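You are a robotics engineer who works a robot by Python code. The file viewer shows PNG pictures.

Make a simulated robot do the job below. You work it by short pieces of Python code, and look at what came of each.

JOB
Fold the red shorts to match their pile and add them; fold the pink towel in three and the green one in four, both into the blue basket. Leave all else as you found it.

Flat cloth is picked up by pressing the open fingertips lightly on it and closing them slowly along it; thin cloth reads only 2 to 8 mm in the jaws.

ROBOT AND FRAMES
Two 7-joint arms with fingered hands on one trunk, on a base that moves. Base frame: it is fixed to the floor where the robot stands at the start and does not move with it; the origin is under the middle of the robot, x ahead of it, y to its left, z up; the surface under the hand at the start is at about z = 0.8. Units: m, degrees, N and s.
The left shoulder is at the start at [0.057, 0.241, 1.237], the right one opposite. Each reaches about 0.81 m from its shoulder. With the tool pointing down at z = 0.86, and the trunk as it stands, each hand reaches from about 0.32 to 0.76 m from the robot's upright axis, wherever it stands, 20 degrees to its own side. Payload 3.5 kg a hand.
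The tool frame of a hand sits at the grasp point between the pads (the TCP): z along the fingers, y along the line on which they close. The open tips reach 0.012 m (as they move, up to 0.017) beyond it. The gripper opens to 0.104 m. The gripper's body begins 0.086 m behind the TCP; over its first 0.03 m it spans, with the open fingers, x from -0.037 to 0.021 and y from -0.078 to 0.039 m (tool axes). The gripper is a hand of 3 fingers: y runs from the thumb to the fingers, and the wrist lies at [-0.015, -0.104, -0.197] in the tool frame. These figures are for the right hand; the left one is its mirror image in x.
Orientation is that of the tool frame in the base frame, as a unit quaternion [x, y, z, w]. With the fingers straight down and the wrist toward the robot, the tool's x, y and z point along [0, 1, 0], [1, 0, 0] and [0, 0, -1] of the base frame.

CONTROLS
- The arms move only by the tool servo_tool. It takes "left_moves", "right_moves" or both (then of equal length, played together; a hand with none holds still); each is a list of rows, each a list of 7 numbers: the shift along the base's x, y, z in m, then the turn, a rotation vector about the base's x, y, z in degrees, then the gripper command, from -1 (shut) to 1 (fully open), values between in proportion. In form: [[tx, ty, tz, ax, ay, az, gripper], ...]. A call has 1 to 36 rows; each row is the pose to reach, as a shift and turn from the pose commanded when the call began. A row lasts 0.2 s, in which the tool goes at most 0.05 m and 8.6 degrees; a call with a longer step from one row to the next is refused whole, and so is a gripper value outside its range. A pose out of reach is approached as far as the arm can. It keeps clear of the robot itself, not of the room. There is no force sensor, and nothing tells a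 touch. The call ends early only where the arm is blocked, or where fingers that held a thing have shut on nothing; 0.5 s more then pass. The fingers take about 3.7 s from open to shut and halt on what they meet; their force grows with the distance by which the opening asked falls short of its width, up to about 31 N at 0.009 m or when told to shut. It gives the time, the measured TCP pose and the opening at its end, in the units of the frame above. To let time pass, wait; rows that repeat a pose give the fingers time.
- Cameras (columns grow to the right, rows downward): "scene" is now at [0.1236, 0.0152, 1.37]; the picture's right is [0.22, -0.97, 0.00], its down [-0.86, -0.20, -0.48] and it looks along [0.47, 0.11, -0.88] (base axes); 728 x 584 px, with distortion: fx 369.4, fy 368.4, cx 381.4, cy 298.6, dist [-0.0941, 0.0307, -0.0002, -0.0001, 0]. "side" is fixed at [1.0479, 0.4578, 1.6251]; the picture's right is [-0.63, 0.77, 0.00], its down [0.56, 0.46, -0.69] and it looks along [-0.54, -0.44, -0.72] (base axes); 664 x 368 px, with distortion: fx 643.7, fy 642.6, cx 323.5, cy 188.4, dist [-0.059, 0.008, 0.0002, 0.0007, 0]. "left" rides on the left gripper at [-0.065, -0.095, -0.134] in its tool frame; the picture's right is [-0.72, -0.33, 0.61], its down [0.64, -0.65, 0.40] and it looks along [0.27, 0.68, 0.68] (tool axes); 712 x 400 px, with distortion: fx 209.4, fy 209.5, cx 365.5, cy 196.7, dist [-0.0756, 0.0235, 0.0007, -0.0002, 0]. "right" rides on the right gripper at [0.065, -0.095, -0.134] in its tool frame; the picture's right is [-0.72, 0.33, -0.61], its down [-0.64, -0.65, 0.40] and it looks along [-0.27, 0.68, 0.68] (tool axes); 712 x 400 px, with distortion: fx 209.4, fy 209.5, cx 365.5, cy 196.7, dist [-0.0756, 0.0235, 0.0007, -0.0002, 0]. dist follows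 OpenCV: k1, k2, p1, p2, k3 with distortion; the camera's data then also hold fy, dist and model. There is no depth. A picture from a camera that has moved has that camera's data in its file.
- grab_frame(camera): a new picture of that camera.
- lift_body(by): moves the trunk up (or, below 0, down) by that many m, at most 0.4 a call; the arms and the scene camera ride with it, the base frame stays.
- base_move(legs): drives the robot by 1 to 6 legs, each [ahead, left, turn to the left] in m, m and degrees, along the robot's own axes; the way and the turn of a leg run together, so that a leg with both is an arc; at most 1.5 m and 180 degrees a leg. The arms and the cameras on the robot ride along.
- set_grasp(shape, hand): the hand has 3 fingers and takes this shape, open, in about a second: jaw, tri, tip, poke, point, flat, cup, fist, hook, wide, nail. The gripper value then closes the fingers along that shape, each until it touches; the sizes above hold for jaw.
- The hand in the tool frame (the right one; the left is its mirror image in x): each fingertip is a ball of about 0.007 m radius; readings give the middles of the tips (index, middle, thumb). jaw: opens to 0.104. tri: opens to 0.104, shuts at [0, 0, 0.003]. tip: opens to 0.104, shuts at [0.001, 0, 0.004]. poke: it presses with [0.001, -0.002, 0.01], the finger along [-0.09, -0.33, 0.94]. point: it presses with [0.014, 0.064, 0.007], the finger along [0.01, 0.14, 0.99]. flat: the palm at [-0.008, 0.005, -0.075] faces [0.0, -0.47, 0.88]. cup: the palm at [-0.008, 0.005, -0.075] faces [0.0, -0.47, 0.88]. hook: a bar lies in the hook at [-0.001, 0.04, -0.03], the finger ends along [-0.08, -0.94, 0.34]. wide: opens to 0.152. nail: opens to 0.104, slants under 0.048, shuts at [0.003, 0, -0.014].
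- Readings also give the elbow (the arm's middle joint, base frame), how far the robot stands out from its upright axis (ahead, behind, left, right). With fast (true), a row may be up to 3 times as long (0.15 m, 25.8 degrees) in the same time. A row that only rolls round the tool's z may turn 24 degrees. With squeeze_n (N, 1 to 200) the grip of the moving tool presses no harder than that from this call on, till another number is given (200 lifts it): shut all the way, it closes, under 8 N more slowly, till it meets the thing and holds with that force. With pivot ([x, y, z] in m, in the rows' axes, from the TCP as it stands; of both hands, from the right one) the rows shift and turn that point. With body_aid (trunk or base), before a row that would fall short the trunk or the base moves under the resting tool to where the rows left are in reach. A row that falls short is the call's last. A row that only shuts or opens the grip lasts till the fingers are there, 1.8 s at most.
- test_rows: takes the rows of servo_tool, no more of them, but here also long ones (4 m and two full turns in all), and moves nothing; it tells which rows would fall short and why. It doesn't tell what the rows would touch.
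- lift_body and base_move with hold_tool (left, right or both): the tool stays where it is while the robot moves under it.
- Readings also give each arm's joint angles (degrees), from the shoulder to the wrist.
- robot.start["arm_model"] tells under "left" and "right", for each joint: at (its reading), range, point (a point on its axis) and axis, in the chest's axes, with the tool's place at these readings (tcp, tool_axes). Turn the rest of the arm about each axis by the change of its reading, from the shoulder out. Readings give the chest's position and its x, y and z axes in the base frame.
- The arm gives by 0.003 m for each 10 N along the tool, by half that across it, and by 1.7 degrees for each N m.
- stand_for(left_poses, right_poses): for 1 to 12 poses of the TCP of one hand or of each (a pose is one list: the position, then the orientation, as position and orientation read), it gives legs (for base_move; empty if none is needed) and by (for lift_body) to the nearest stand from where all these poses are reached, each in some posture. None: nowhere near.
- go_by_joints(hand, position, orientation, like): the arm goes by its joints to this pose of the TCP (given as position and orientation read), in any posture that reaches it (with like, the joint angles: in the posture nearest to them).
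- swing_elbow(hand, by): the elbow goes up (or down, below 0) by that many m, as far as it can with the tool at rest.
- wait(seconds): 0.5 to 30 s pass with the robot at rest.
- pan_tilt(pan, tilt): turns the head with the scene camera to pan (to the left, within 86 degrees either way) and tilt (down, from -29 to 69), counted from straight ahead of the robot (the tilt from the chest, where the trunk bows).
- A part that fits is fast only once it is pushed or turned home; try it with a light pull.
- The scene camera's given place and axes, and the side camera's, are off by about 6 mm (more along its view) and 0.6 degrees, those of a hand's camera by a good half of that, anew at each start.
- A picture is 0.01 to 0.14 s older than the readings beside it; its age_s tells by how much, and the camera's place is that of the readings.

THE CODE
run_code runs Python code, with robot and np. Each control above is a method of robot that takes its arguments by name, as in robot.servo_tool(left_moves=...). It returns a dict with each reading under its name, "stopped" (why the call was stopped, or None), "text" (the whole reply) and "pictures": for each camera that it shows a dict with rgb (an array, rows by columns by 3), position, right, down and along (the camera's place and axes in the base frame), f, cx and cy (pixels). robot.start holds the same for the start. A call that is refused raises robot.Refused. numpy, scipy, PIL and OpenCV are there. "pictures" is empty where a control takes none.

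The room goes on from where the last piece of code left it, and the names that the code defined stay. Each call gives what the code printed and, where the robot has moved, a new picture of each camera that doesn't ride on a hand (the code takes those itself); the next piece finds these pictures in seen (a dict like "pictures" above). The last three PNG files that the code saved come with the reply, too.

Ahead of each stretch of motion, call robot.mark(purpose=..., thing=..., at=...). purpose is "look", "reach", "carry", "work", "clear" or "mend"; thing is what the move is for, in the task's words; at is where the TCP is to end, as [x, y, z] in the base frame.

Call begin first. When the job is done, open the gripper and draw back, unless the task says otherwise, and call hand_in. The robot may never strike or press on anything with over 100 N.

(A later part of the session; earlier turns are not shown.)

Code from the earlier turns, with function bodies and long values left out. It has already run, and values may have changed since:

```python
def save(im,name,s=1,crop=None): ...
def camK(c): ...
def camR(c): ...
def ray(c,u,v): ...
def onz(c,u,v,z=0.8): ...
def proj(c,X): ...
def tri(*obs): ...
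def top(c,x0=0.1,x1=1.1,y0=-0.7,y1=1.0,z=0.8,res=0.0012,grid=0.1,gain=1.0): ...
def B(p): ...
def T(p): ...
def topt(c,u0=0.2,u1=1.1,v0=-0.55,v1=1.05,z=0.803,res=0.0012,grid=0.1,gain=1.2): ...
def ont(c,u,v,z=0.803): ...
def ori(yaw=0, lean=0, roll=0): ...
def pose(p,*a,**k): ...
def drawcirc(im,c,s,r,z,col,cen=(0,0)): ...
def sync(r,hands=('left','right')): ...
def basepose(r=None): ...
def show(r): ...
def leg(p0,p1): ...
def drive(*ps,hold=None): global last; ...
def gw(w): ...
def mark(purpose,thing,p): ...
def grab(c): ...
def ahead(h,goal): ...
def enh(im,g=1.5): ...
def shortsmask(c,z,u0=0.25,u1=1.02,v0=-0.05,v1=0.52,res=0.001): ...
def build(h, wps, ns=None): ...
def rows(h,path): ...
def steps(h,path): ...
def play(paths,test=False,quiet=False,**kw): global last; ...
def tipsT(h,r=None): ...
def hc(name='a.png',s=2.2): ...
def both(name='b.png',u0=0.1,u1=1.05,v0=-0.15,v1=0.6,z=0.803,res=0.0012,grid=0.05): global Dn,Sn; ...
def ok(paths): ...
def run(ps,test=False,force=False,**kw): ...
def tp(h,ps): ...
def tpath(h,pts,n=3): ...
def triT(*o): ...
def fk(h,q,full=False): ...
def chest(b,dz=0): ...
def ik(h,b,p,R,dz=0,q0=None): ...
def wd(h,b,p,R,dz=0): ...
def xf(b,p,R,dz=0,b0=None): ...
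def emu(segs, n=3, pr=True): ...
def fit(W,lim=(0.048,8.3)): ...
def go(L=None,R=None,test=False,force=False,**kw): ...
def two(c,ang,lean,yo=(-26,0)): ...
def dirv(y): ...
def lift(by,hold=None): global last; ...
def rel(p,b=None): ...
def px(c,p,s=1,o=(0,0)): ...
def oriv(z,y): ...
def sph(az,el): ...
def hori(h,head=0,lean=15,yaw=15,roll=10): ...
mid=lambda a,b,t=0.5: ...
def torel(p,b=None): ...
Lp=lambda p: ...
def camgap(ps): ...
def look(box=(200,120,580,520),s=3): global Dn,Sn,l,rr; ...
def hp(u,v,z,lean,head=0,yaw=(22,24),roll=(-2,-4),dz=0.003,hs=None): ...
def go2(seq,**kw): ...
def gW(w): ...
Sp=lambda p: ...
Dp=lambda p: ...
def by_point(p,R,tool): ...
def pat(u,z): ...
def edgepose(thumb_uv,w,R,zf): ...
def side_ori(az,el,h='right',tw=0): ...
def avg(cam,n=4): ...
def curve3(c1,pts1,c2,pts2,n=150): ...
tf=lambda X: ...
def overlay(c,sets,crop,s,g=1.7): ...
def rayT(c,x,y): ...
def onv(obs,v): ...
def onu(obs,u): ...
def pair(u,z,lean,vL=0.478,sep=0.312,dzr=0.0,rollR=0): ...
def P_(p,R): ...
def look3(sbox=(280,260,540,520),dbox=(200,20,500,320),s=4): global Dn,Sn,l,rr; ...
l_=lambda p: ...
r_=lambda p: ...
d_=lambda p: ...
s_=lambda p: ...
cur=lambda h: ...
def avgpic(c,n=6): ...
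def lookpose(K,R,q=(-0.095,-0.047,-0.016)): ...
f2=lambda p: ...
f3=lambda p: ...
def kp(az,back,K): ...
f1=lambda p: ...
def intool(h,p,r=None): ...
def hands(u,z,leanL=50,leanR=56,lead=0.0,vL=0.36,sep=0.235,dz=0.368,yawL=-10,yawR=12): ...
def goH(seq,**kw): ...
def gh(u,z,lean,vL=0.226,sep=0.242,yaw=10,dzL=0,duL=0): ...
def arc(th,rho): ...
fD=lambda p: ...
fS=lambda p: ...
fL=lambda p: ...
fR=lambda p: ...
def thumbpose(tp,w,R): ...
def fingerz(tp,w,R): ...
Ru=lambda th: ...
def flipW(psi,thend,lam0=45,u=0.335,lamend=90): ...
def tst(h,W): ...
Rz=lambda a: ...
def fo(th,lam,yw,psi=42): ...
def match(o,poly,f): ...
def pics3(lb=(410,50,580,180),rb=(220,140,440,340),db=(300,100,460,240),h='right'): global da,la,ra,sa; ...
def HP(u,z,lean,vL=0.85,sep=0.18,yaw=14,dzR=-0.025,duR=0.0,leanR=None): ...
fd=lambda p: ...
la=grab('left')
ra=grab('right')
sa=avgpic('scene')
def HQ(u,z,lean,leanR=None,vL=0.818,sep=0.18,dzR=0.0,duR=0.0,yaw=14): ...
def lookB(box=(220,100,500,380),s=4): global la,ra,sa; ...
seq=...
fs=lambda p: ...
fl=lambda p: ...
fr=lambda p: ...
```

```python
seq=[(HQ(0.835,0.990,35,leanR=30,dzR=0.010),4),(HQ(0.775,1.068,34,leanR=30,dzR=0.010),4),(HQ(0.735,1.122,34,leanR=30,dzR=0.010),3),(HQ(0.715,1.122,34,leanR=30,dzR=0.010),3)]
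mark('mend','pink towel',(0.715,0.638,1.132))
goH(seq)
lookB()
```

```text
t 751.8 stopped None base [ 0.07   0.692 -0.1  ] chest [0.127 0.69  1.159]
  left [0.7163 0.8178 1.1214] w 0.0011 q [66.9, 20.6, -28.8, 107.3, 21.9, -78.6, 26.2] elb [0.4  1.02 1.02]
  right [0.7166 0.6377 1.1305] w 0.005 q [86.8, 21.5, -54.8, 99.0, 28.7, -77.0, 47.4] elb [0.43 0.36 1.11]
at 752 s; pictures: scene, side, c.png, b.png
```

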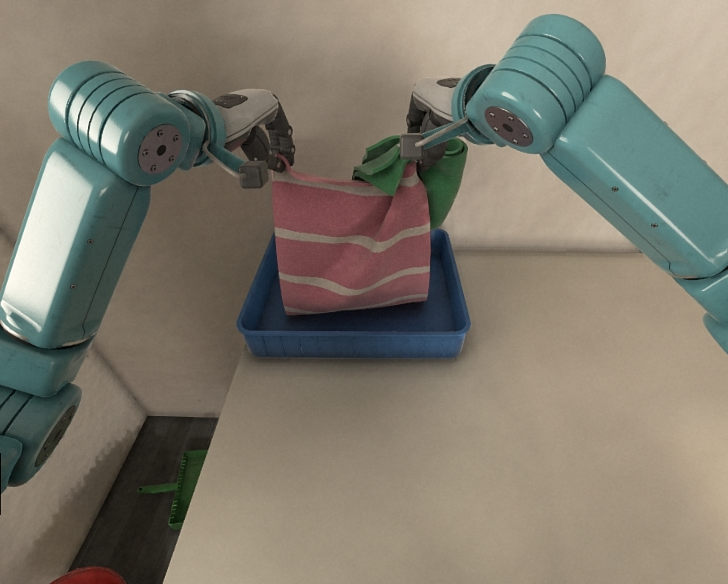

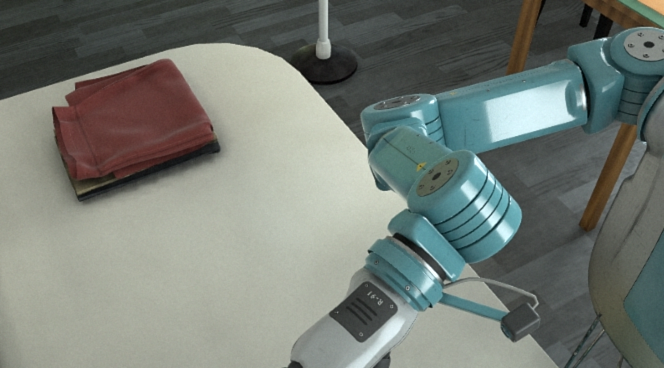

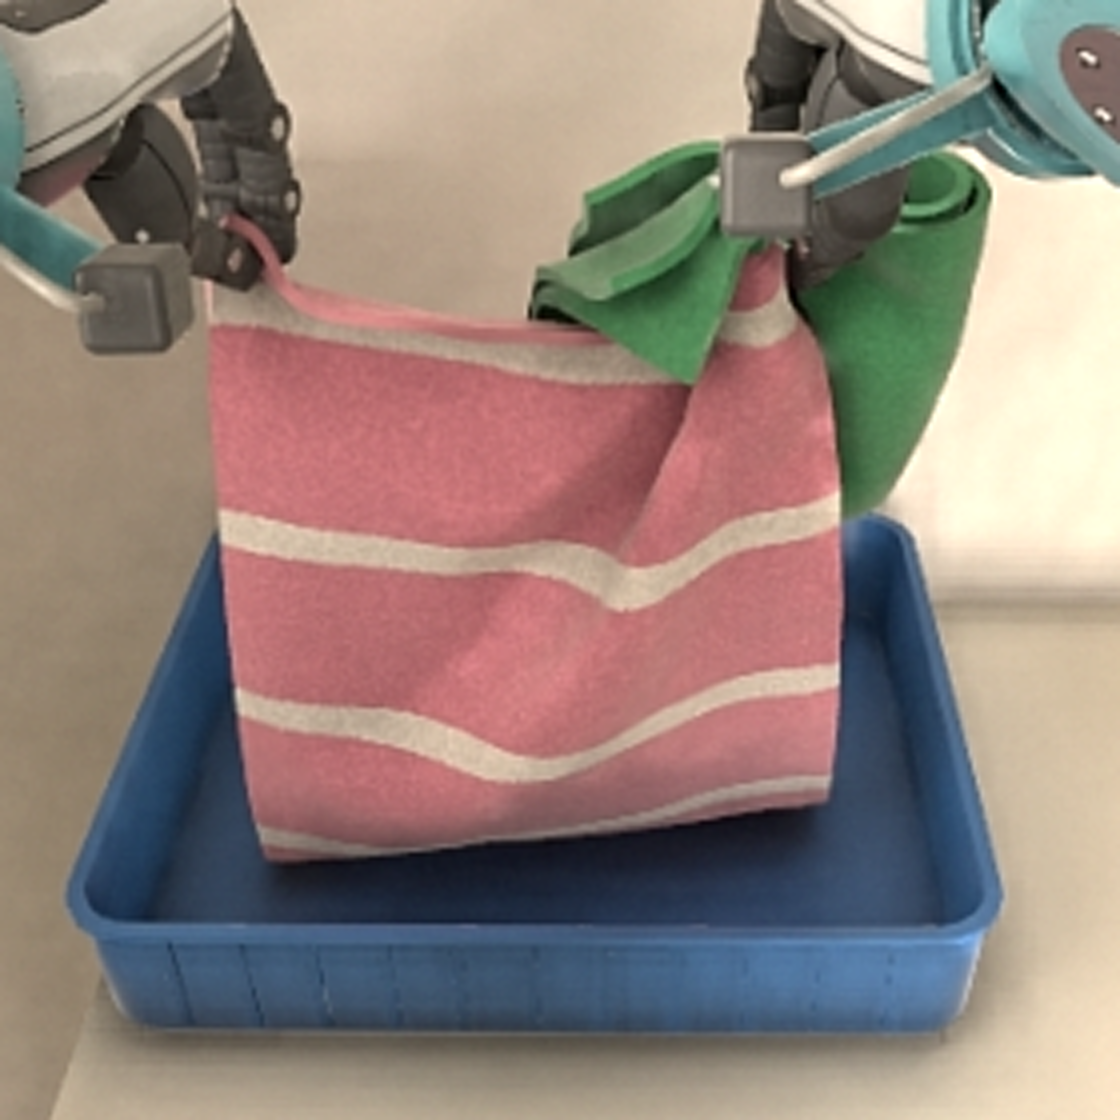

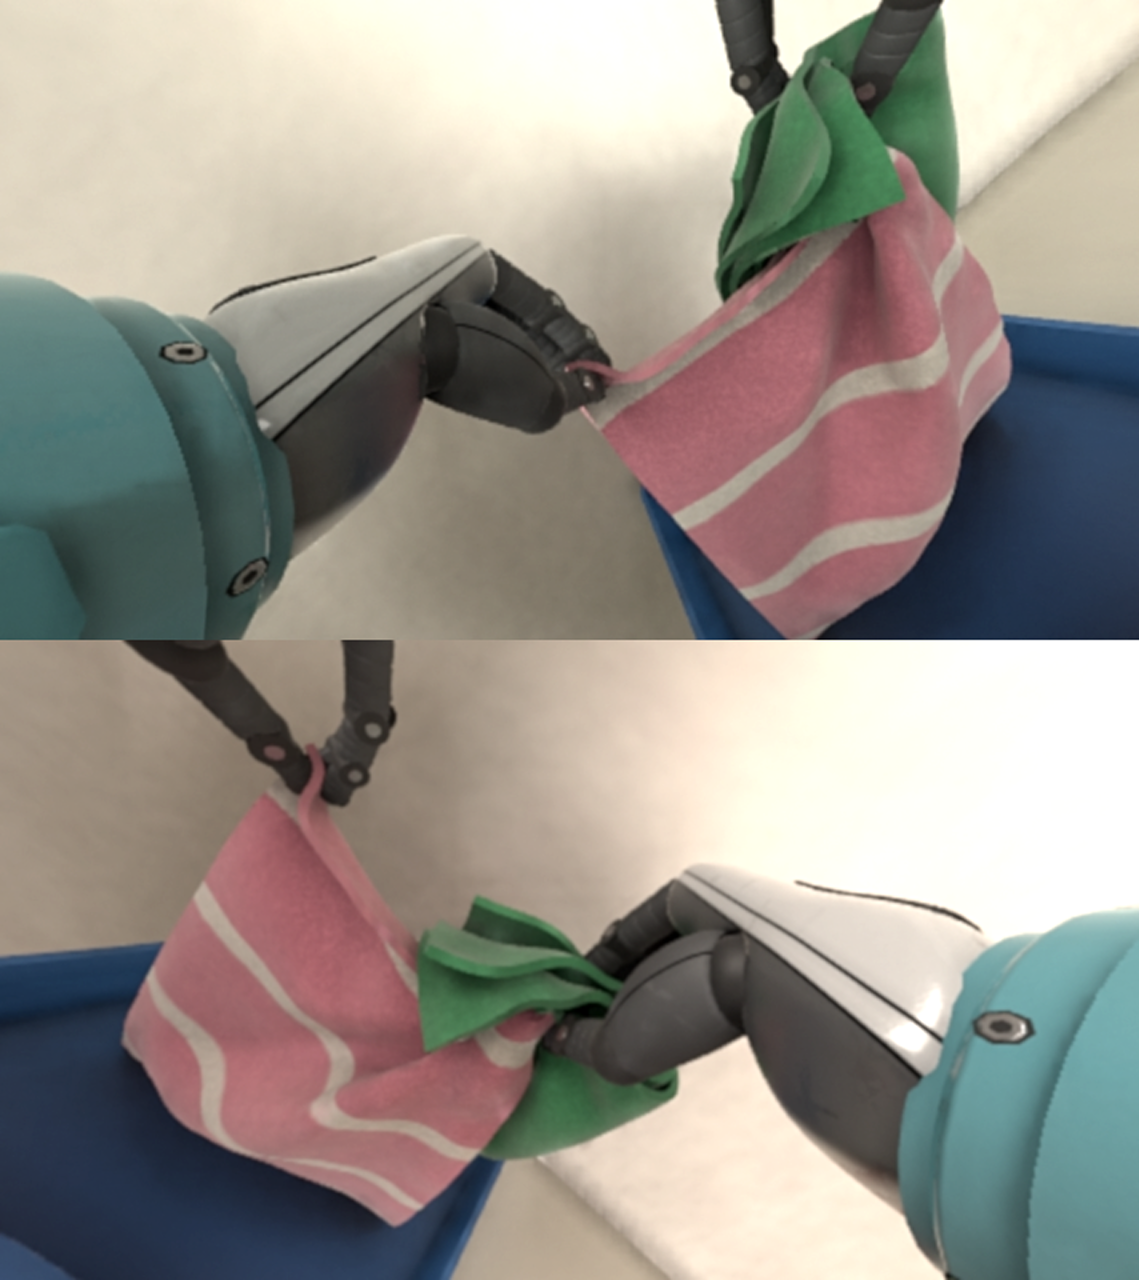

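```python
fs=lambda p:px(sa,p,4,(220,100)); fl=lambda p:px(la,p,1.6); fr=lambda p:px(ra,(p[0],p[1]-640),1.6)
print('s4L',triT(fs((220,527)),fr((202,890)),fl((680,520))))
print('s3L',triT(fs((237,702)),fr((150,985)),fl((745,595))))
print('s2L',triT(fs((260,833)),fr((125,1040))))
print('s4R',triT(fs((840,508)),fr((478,1152)),fl((960,243))))
print('s3R',triT(fs((837,677)),fr((420,1205)),fl((1000,330))))
print('s2R',triT(fs((830,783)),fr((400,1222)),fl((1008,375))))
print('s3mid',triT(fs((530,768)),fr((215,1135)),fl((945,505))))
for z in (0.815,0.825): print(ont(*fs((268,860)),z).round(3),ont(*fs((550,843)),z).round(3),ont(*fs((828,803)),z).round(3))
```

```text
s4L (array([0.7071, 0.8416, 1.0282]), array([0.0029, 0.0022, 0.0024]))
s3L (array([0.7175, 0.8528, 0.9355]), array([0.005 , 0.0071, 0.0037]))
s2L (array([0.7273, 0.8615, 0.8523]), array([0.0033, 0.0033]))
s4R (array([0.707 , 0.6202, 1.0336]), array([0.003 , 0.002 , 0.0011]))
s3R (array([0.7207, 0.6129, 0.9489]), array([0.0023, 0.0031, 0.0025]))
s2R (array([0.745 , 0.6042, 0.8766]), array([0.0057, 0.0028, 0.0067]))
s3mid (array([0.6789, 0.7325, 0.9407]), array([0.0038, 0.0023, 0.0056]))
[0.75  0.871 0.815] [0.762 0.735 0.815] [0.791 0.597 0.815]
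[0.74  0.868 0.825] [0.752 0.734 0.825] [0.78  0.599 0.825]
at 752 s; pictures: none, as the robot has not moved
```

```python
seq=[(HQ(0.745,1.102,34,leanR=30,dzR=0.006),3),(HQ(0.783,1.056,34,leanR=30,dzR=0.008),3),(HQ(0.833,1.007,35,leanR=30,dzR=0.008),4),(HQ(0.878,0.965,36,leanR=30,dzR=0.008),5)]
mark('work','pink towel',(0.878,0.638,0.973))
goH(seq)
lookB((220,150,500,380))
```

```text
t 756.1 stopped None base [ 0.07   0.692 -0.1  ] chest [0.127 0.69  1.16 ]
  left [0.8789 0.8174 0.9635] w 0.0011 q [70.3, 8.5, -34.2, 49.3, 23.4, -29.1, 11.1] elb [0.42 0.96 1.03]
  right [0.8797 0.6381 0.9713] w 0.005 q [84.5, 0.7, -59.7, 33.4, 30.1, -28.9, 29.1] elb [0.44 0.47 1.09]
at 757 s; pictures: scene, side, c.png, b.png
```

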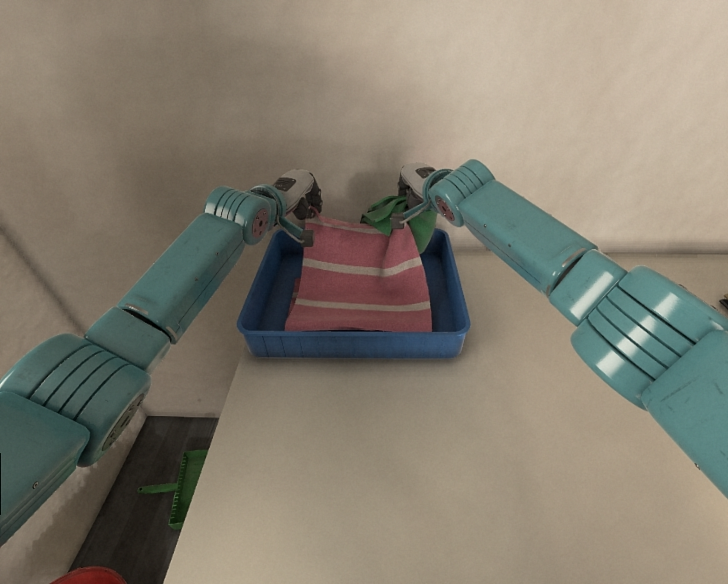

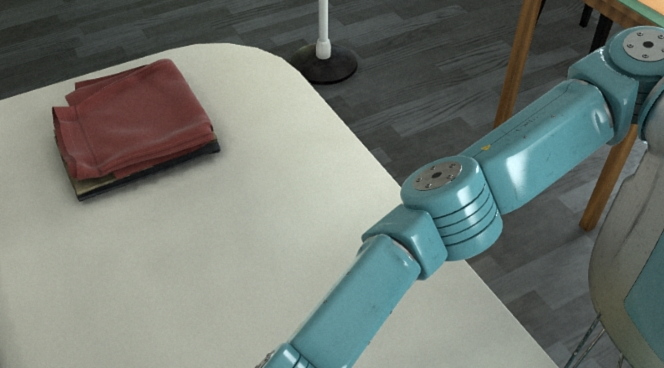

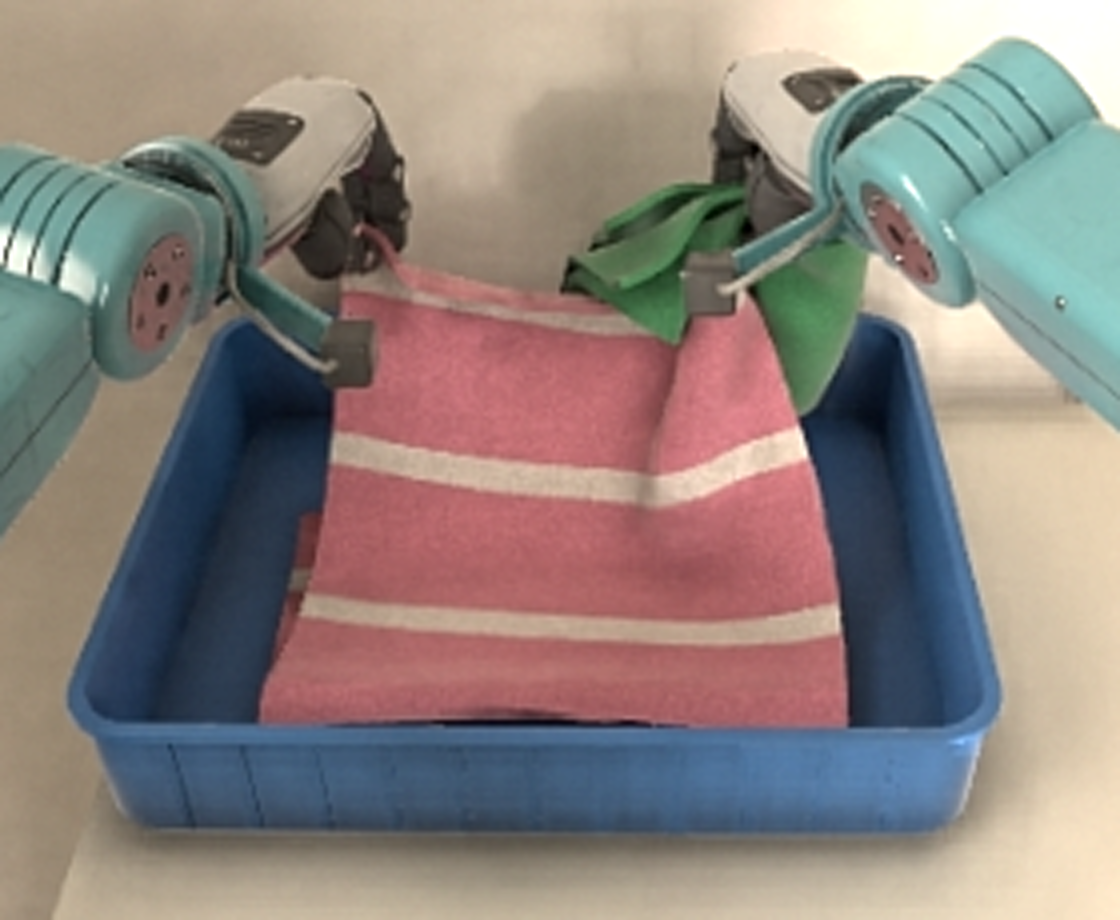

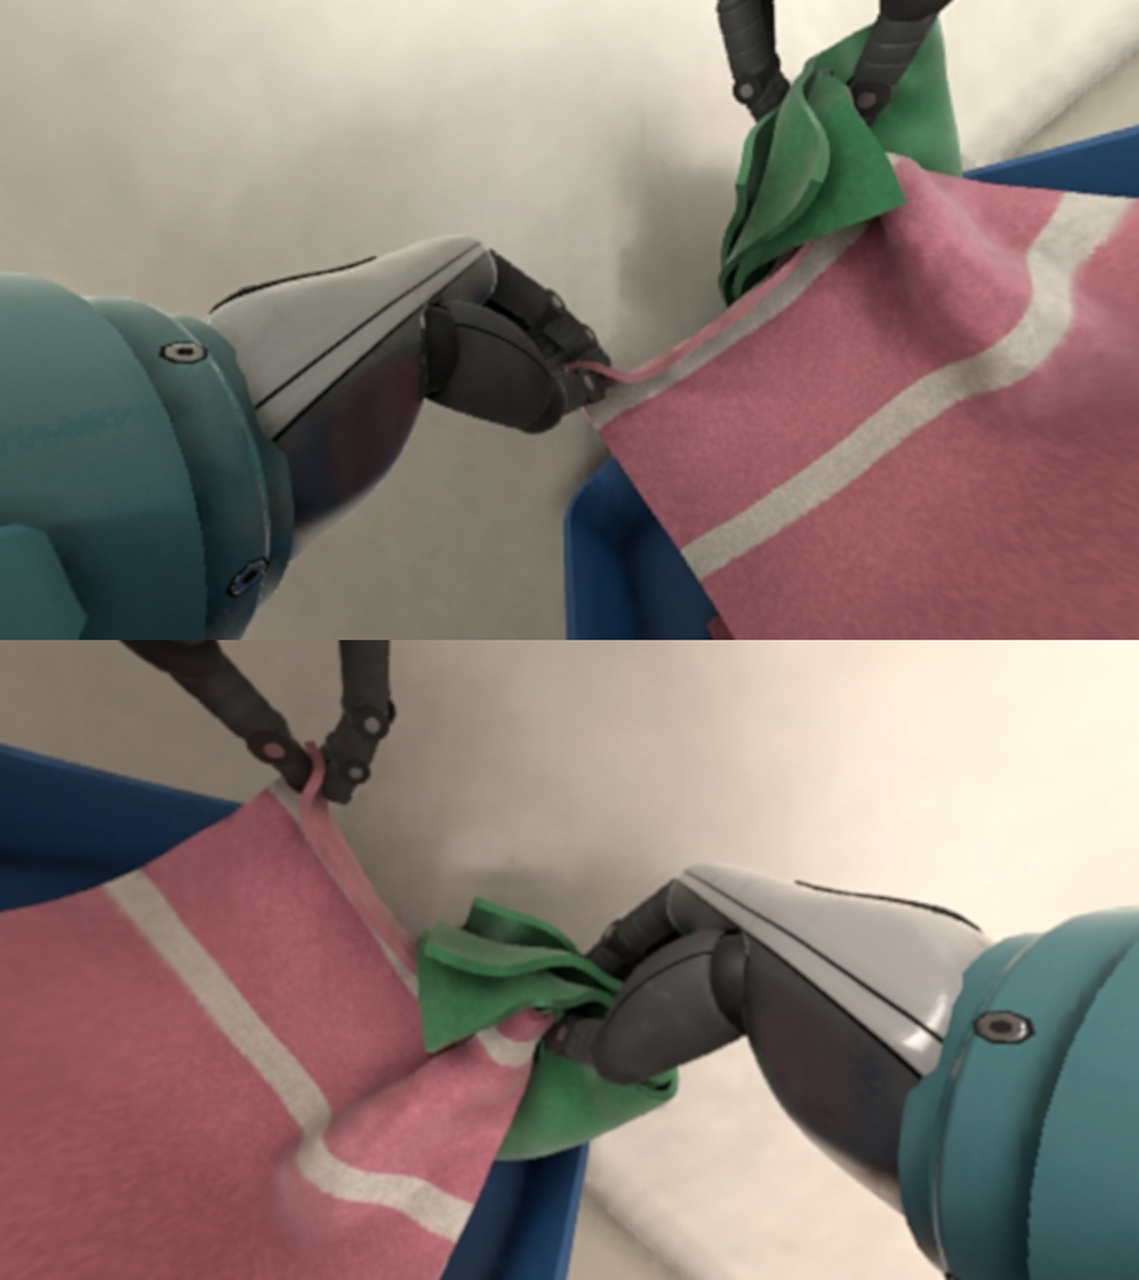

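```python
fs=lambda p:px(sa,p,4,(220,150)); fl=lambda p:px(la,p,1.6); fr=lambda p:px(ra,(p[0],p[1]-640),1.6)
print('hemL',triT(fs((301,515)),fl((708,625))), ont(*fs((301,515)),0.808))
print('s1L',ont(*fs((291,580)),0.808))
print('s4L',triT(fs((331,448)),fl((693,565)),fr((122,875))))
print('s4R',triT(fs((803,443)),fr((465,1222)),fl((1095,195))))
print('s4mid',triT(fs((655,490)),fr((312,1155))))
for z in (0.812,0.82,0.83): print(z,'s3L',ont(*fs((303,605)),z).round(3),'s3mid',ont(*fs((600,628)),z).round(3),'s3R',ont(*fs((837,620)),z).round(3),'foldL',ont(*fs((260,718)),z).round(3),'foldmid',ont(*fs((520,710)),z).round(3),'foldR',ont(*fs((848,722)),z).round(3))
save(enh(sa['rgb'],1.9),'c.png',7,(270,235,440,345))
```

```text
hemL (array([0.8671, 0.8735, 0.8108]), array([0.0027, 0.0027])) [0.87180883 0.87743882 0.808     ]
s1L [0.81774868 0.87337371 0.808     ]
s4L (array([0.8415, 0.8436, 0.8751]), array([0.0029, 0.0028, 0.0014]))
s4R (array([0.8271, 0.6129, 0.889 ]), array([0.0015, 0.0031, 0.0032]))
s4mid (array([0.815 , 0.683 , 0.8688]), array([0.0007, 0.0007]))
0.812 s3L [0.794 0.862 0.812] s3mid [0.777 0.711 0.812] s3R [0.782 0.593 0.812] foldL [0.715 0.869 0.812] foldmid [0.72  0.747 0.812] foldR [0.712 0.594 0.812]
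0.82 s3L [0.785 0.86  0.82 ] s3mid [0.768 0.711 0.82 ] s3R [0.774 0.594 0.82 ] foldL [0.708 0.867 0.82 ] foldmid [0.713 0.747 0.82 ] foldR [0.705 0.596 0.82 ]
0.83 s3L [0.774 0.856 0.83 ] s3mid [0.758 0.71  0.83 ] s3R [0.763 0.596 0.83 ] foldL [0.698 0.863 0.83 ] foldmid [0.703 0.745 0.83 ] foldR [0.695 0.598 0.83 ]
at 757 s; pictures: c.png
```

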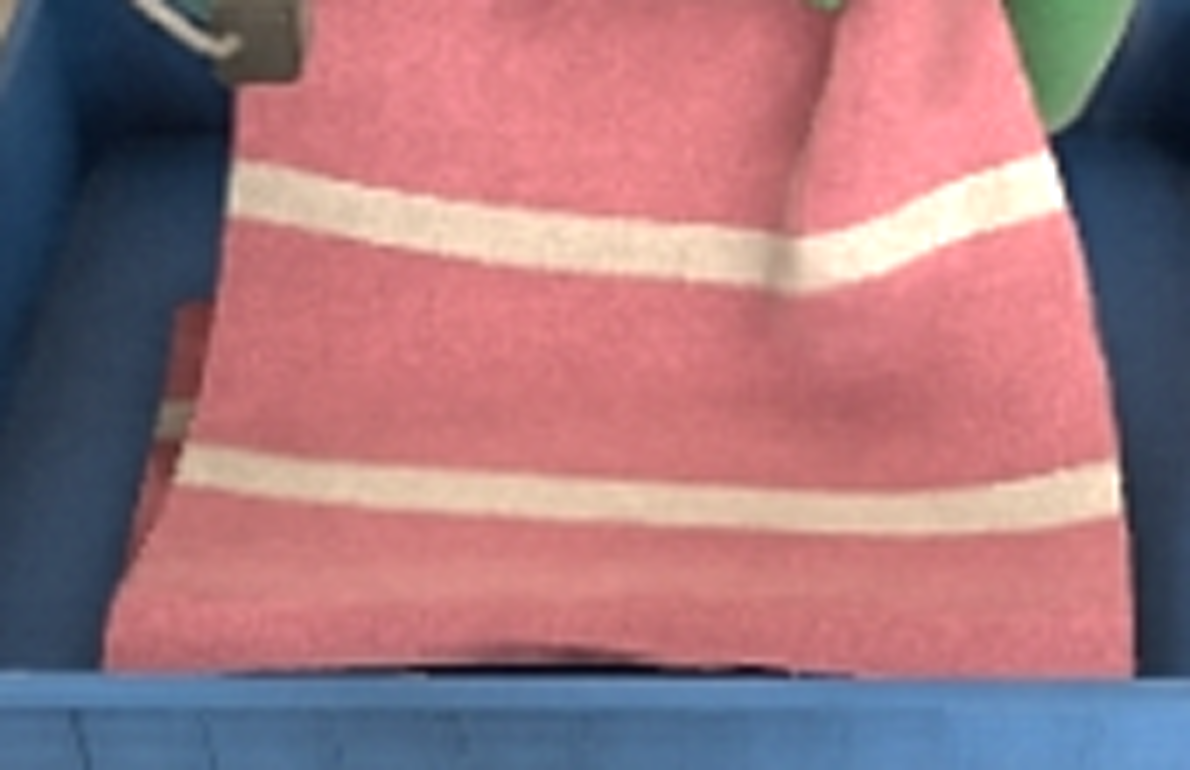

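```python
seq=[(HQ(0.880,0.944,36,leanR=34,dzR=0.008),2),(HQ(0.846,0.906,36,leanR=38,dzR=0.010,vL=0.824,sep=0.182),4),(HQ(0.803,0.872,32,leanR=34,dzR=0.012,duR=0.004,vL=0.832,sep=0.185),4)]
mark('work','pink towel',(0.768,0.652,0.856))
goH(seq)
lookB((220,170,500,380))
```

```text
t 759.1 stopped None base [ 0.07   0.692 -0.1  ] chest [0.127 0.689 1.159]
  left [0.804  0.8318 0.871 ] w 0.0011 q [50.9, 15.2, -32.0, 71.6, 14.1, -34.1, 18.6] elb [0.36 0.99 0.95]
  right [0.8079 0.6473 0.8816] w 0.005 q [62.5, 10.2, -55.4, 64.5, -2.2, -35.3, 51.9] elb [0.4  0.42 0.99]
at 759 s; pictures: scene, side, c.png, b.png
```

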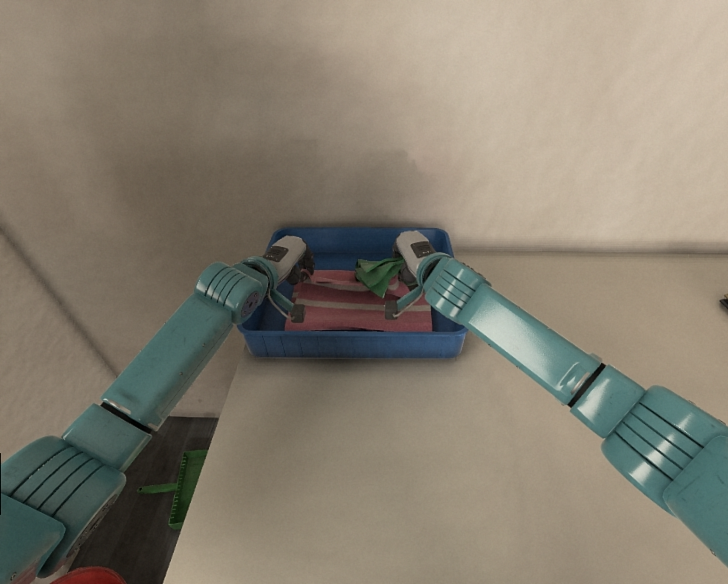

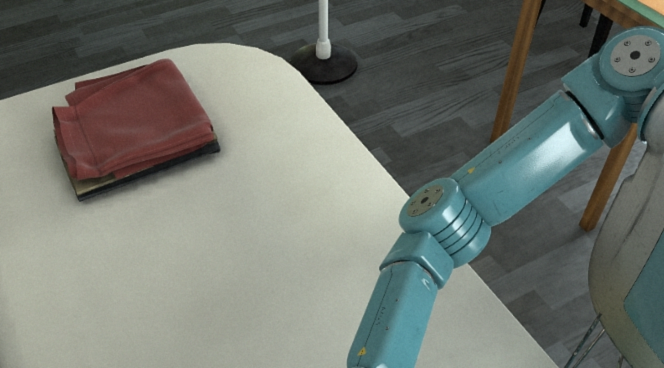

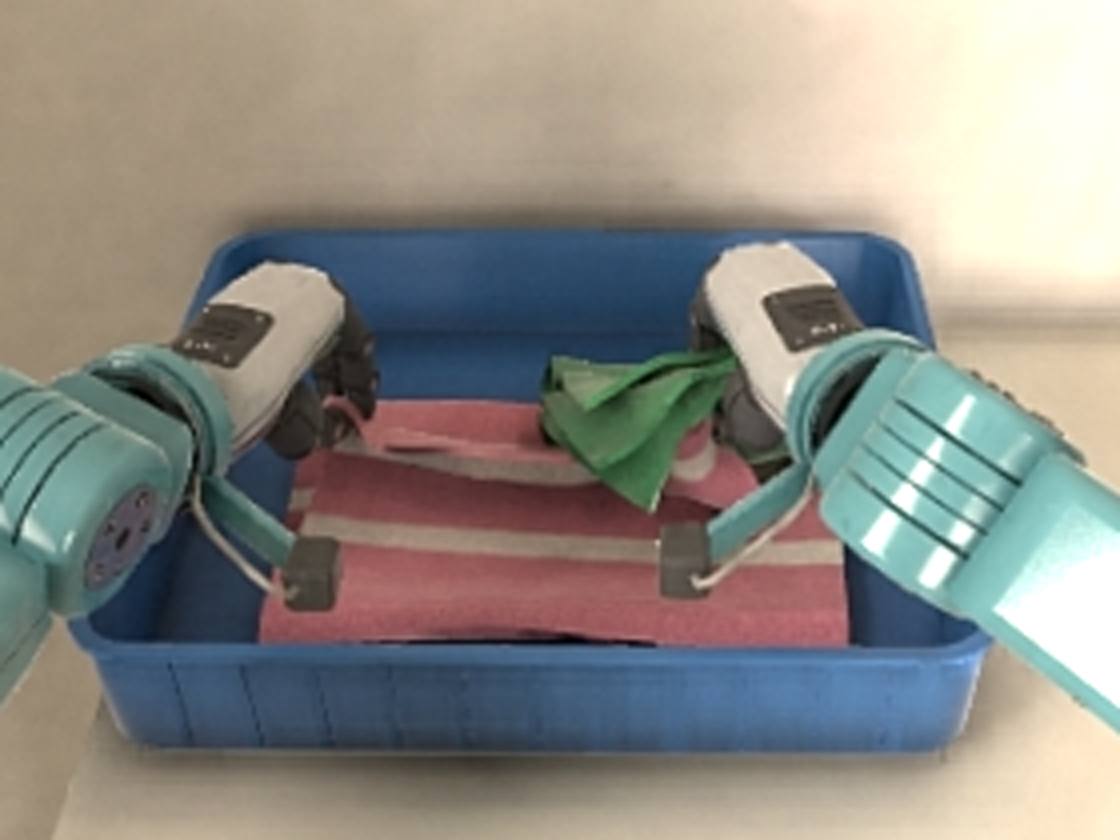

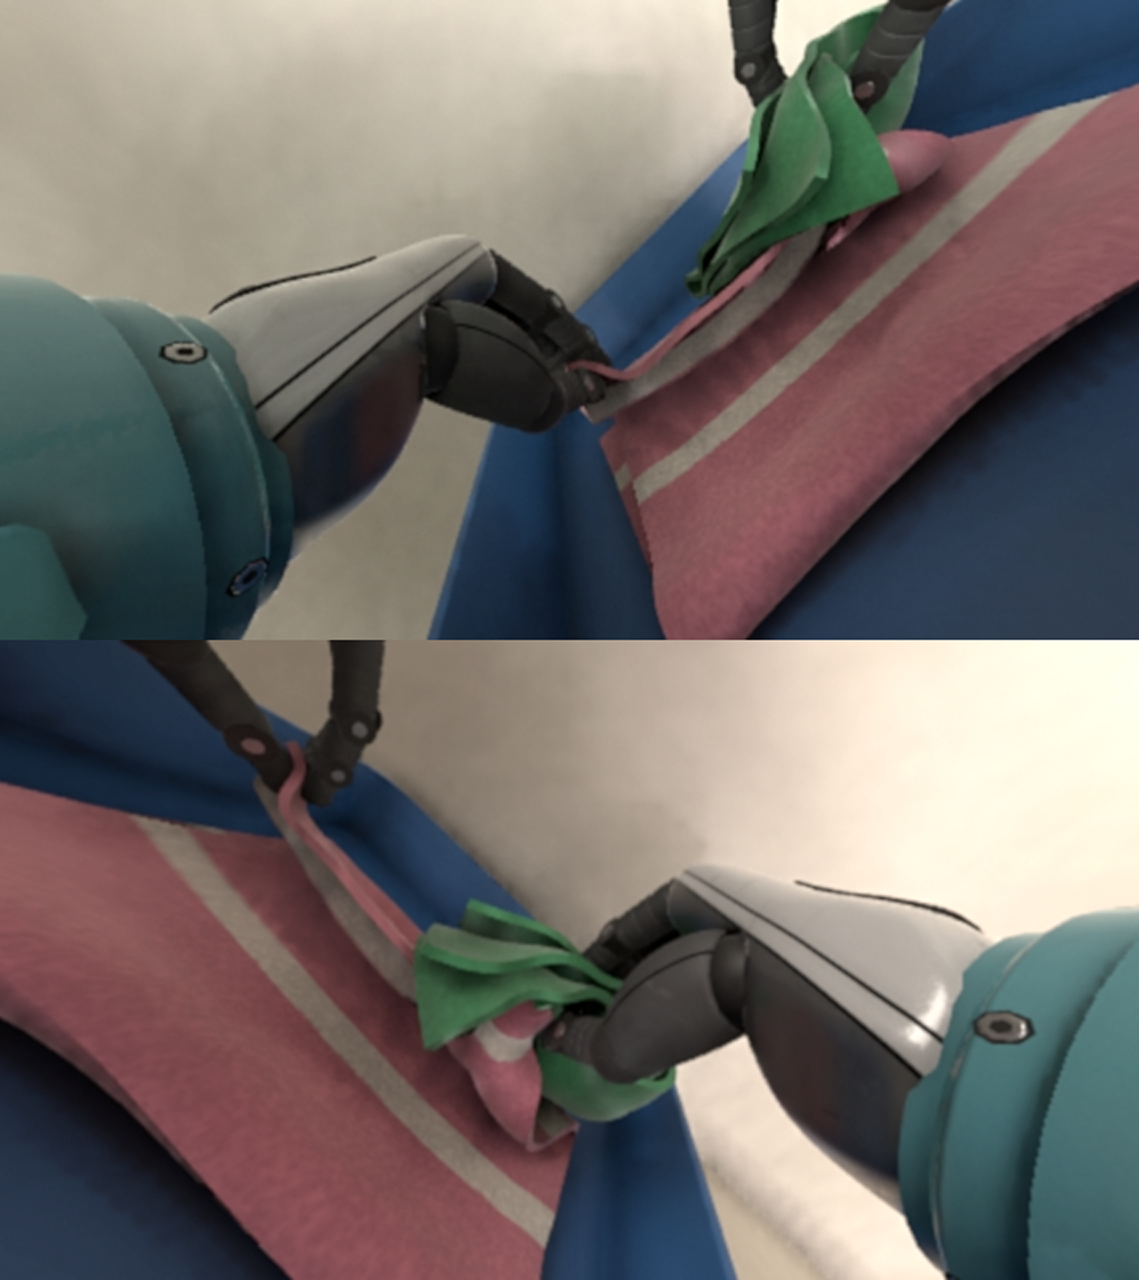

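```python
fs=lambda p:px(sa,p,4,(220,170)); fl=lambda p:px(la,p,1.6); fr=lambda p:px(ra,(p[0],p[1]-640),1.6)
for z in (0.825,0.835,0.845): print(z,ont(*fs((390,400)),z).round(3),ont(*fs((530,403)),z).round(3))
print('s3L',triT(fs((303,527)),fl((640,492)),fr((160,822))))
print('s3R',triT(fs((843,552)),fl((1060,110)),fr((548,1232))))
print('s1L',triT(fs((291,500)),fl((620,482))))
print('hemL',ont(*fl((598,438)),0.808))
print('fold2 R',triT(fl((950,138)),fr((577,1128))), ont(*fr((577,1128)),0.815))
print('fold1 L',ont(*fl((668,636)),0.818),'fold1 mid',ont(*fl((900,465)),0.815),ont(*fr((140,1130)),0.815),'fold1 right',ont(*fl((1135,280)),0.815))
save(enh(la['rgb'],1.8),'a.png',4,(350,0,650,330))
save(enh(ra['rgb'],1.8),'b.png',4.5,(150,80,440,400))
```

```text
0.825 [0.88  0.827 0.825] [0.877 0.751 0.825]
0.835 [0.867 0.825 0.835] [0.864 0.75  0.835]
0.845 [0.854 0.822 0.845] [0.851 0.748 0.845]
s3L (array([0.7801, 0.8557, 0.8207]), array([0.0033, 0.0031, 0.0025]))
s3R (array([0.7682, 0.5925, 0.8167]), array([0.0009, 0.0045, 0.0044]))
s1L (array([0.8391, 0.8783, 0.7899]), array([0.0019, 0.0019]))
hemL [0.8740247 0.8734242 0.808    ]
fold2 R (array([0.798 , 0.6069, 0.8355]), array([0.0056, 0.0056])) [0.84110377 0.58951733 0.815     ]
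fold1 L [0.72287161 0.8646948  0.818     ] fold1 mid [0.71555474 0.77145418 0.815     ] [0.70467059 0.72167545 0.815     ] fold1 right [0.71266943 0.69068043 0.815     ]
at 759 s; pictures: a.png, b.png
```

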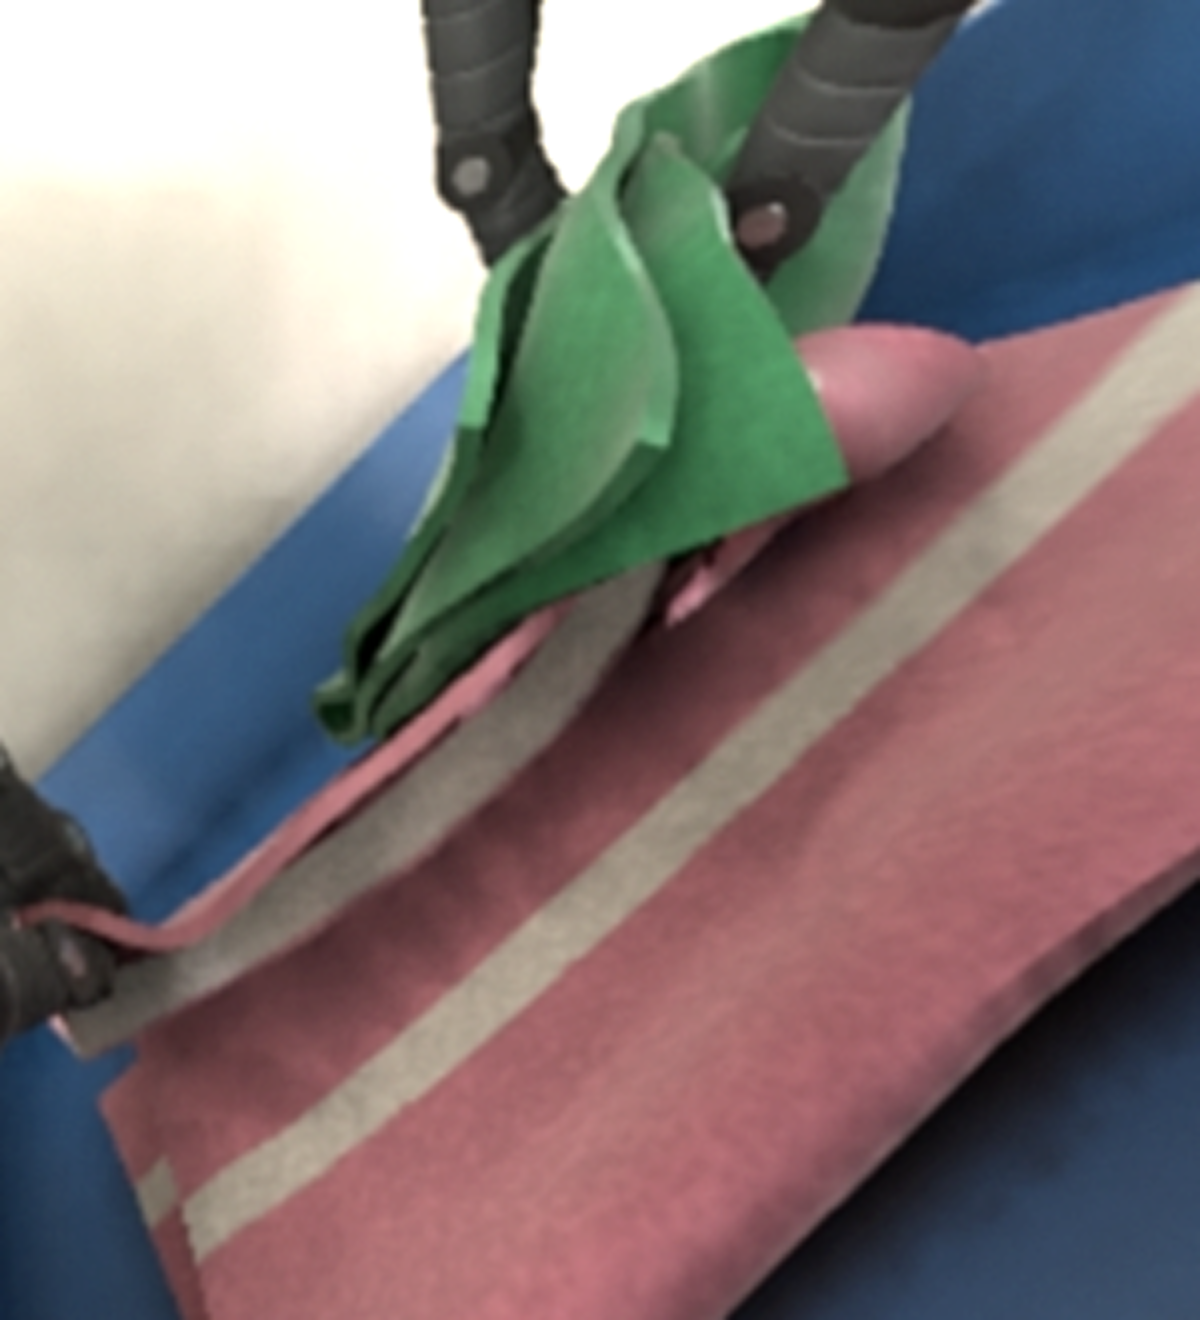

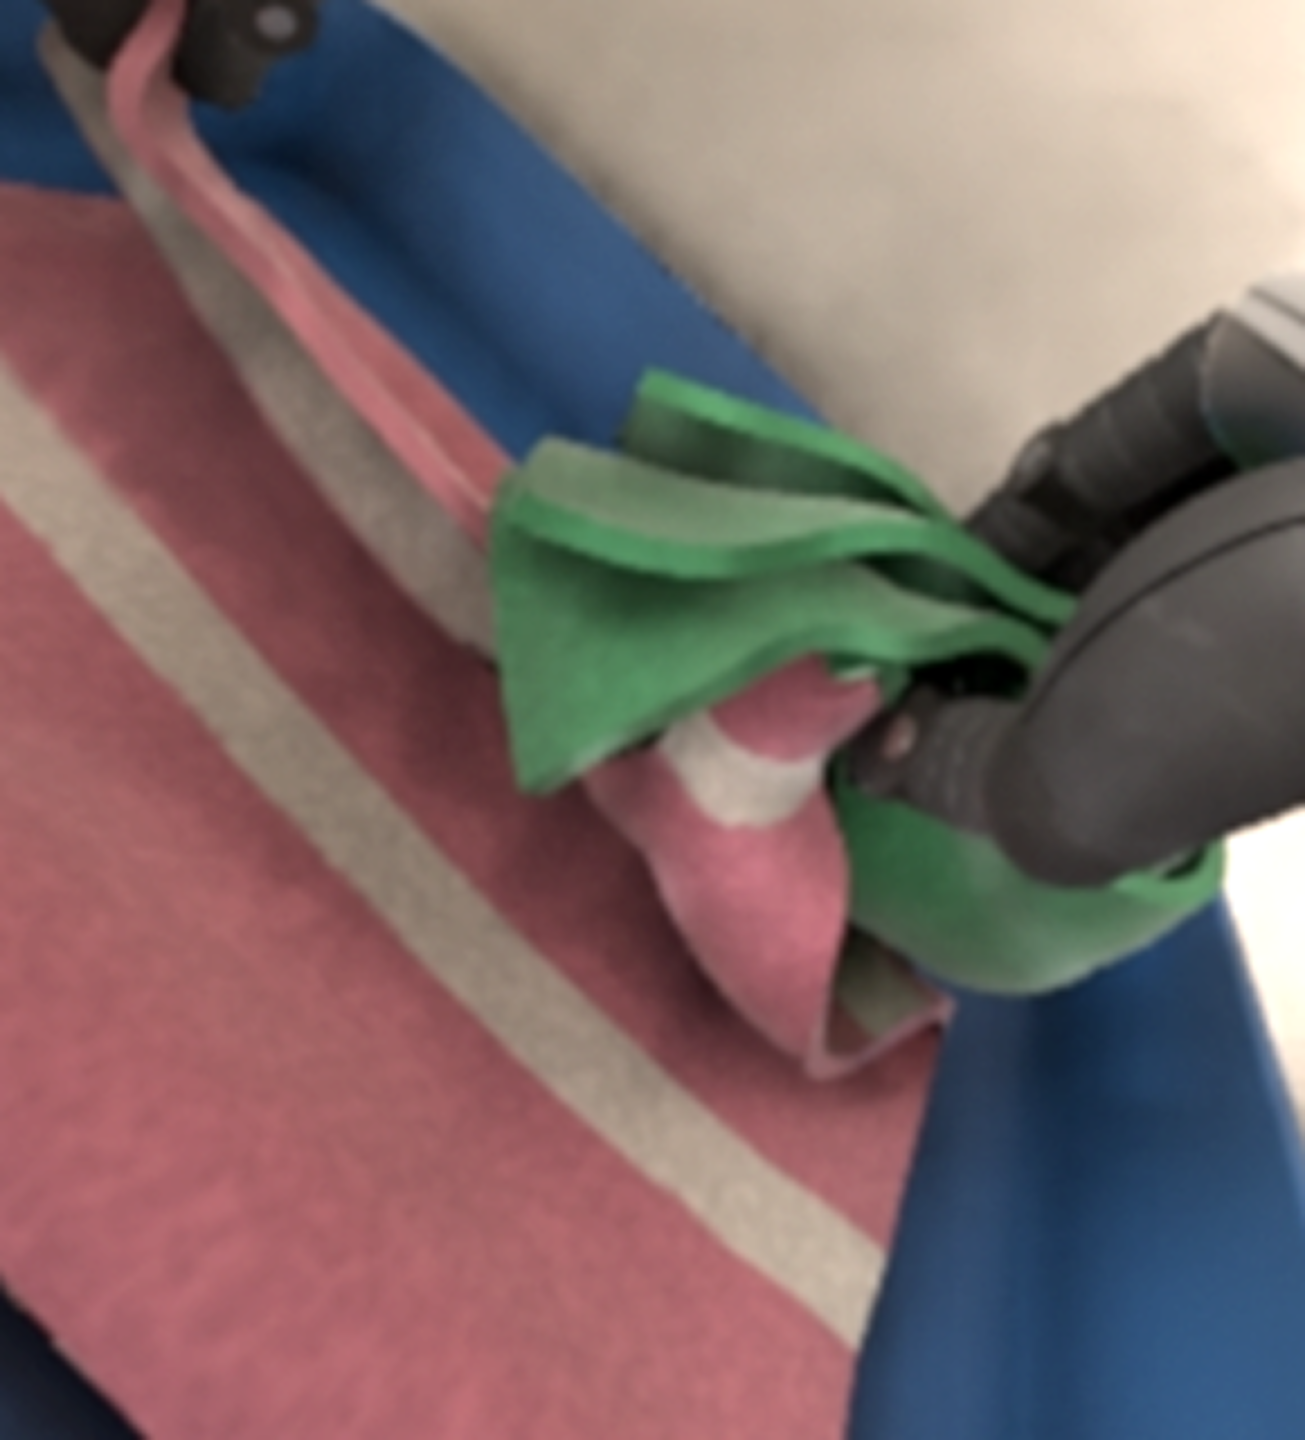

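```python
seq=[(HQ(0.772,0.856,26,leanR=28,dzR=0.012,duR=0.007,vL=0.836,sep=0.186),3),(HQ(0.748,0.846,22,leanR=24,dzR=0.011,duR=0.010,vL=0.839,sep=0.187),4)]
mark('work','pink towel',(0.758,0.652,0.857))
goH(seq)
lookB((220,170,500,380))
```

```text
t 761.2 stopped None base [ 0.07   0.692 -0.1  ] chest [0.127 0.69  1.159]
  left [0.7492 0.8382 0.8451] w 0.001 q [45.8, 19.0, -32.4, 83.6, 16.3, -48.6, 19.9] elb [0.34 1.01 0.94]
  right [0.7594 0.6521 0.8553] w 0.0034 q [60.6, 13.0, -57.6, 74.4, 7.4, -48.1, 47.1] elb [0.39 0.4  0.98]
at 761 s; pictures: scene, side, c.png, b.png
```

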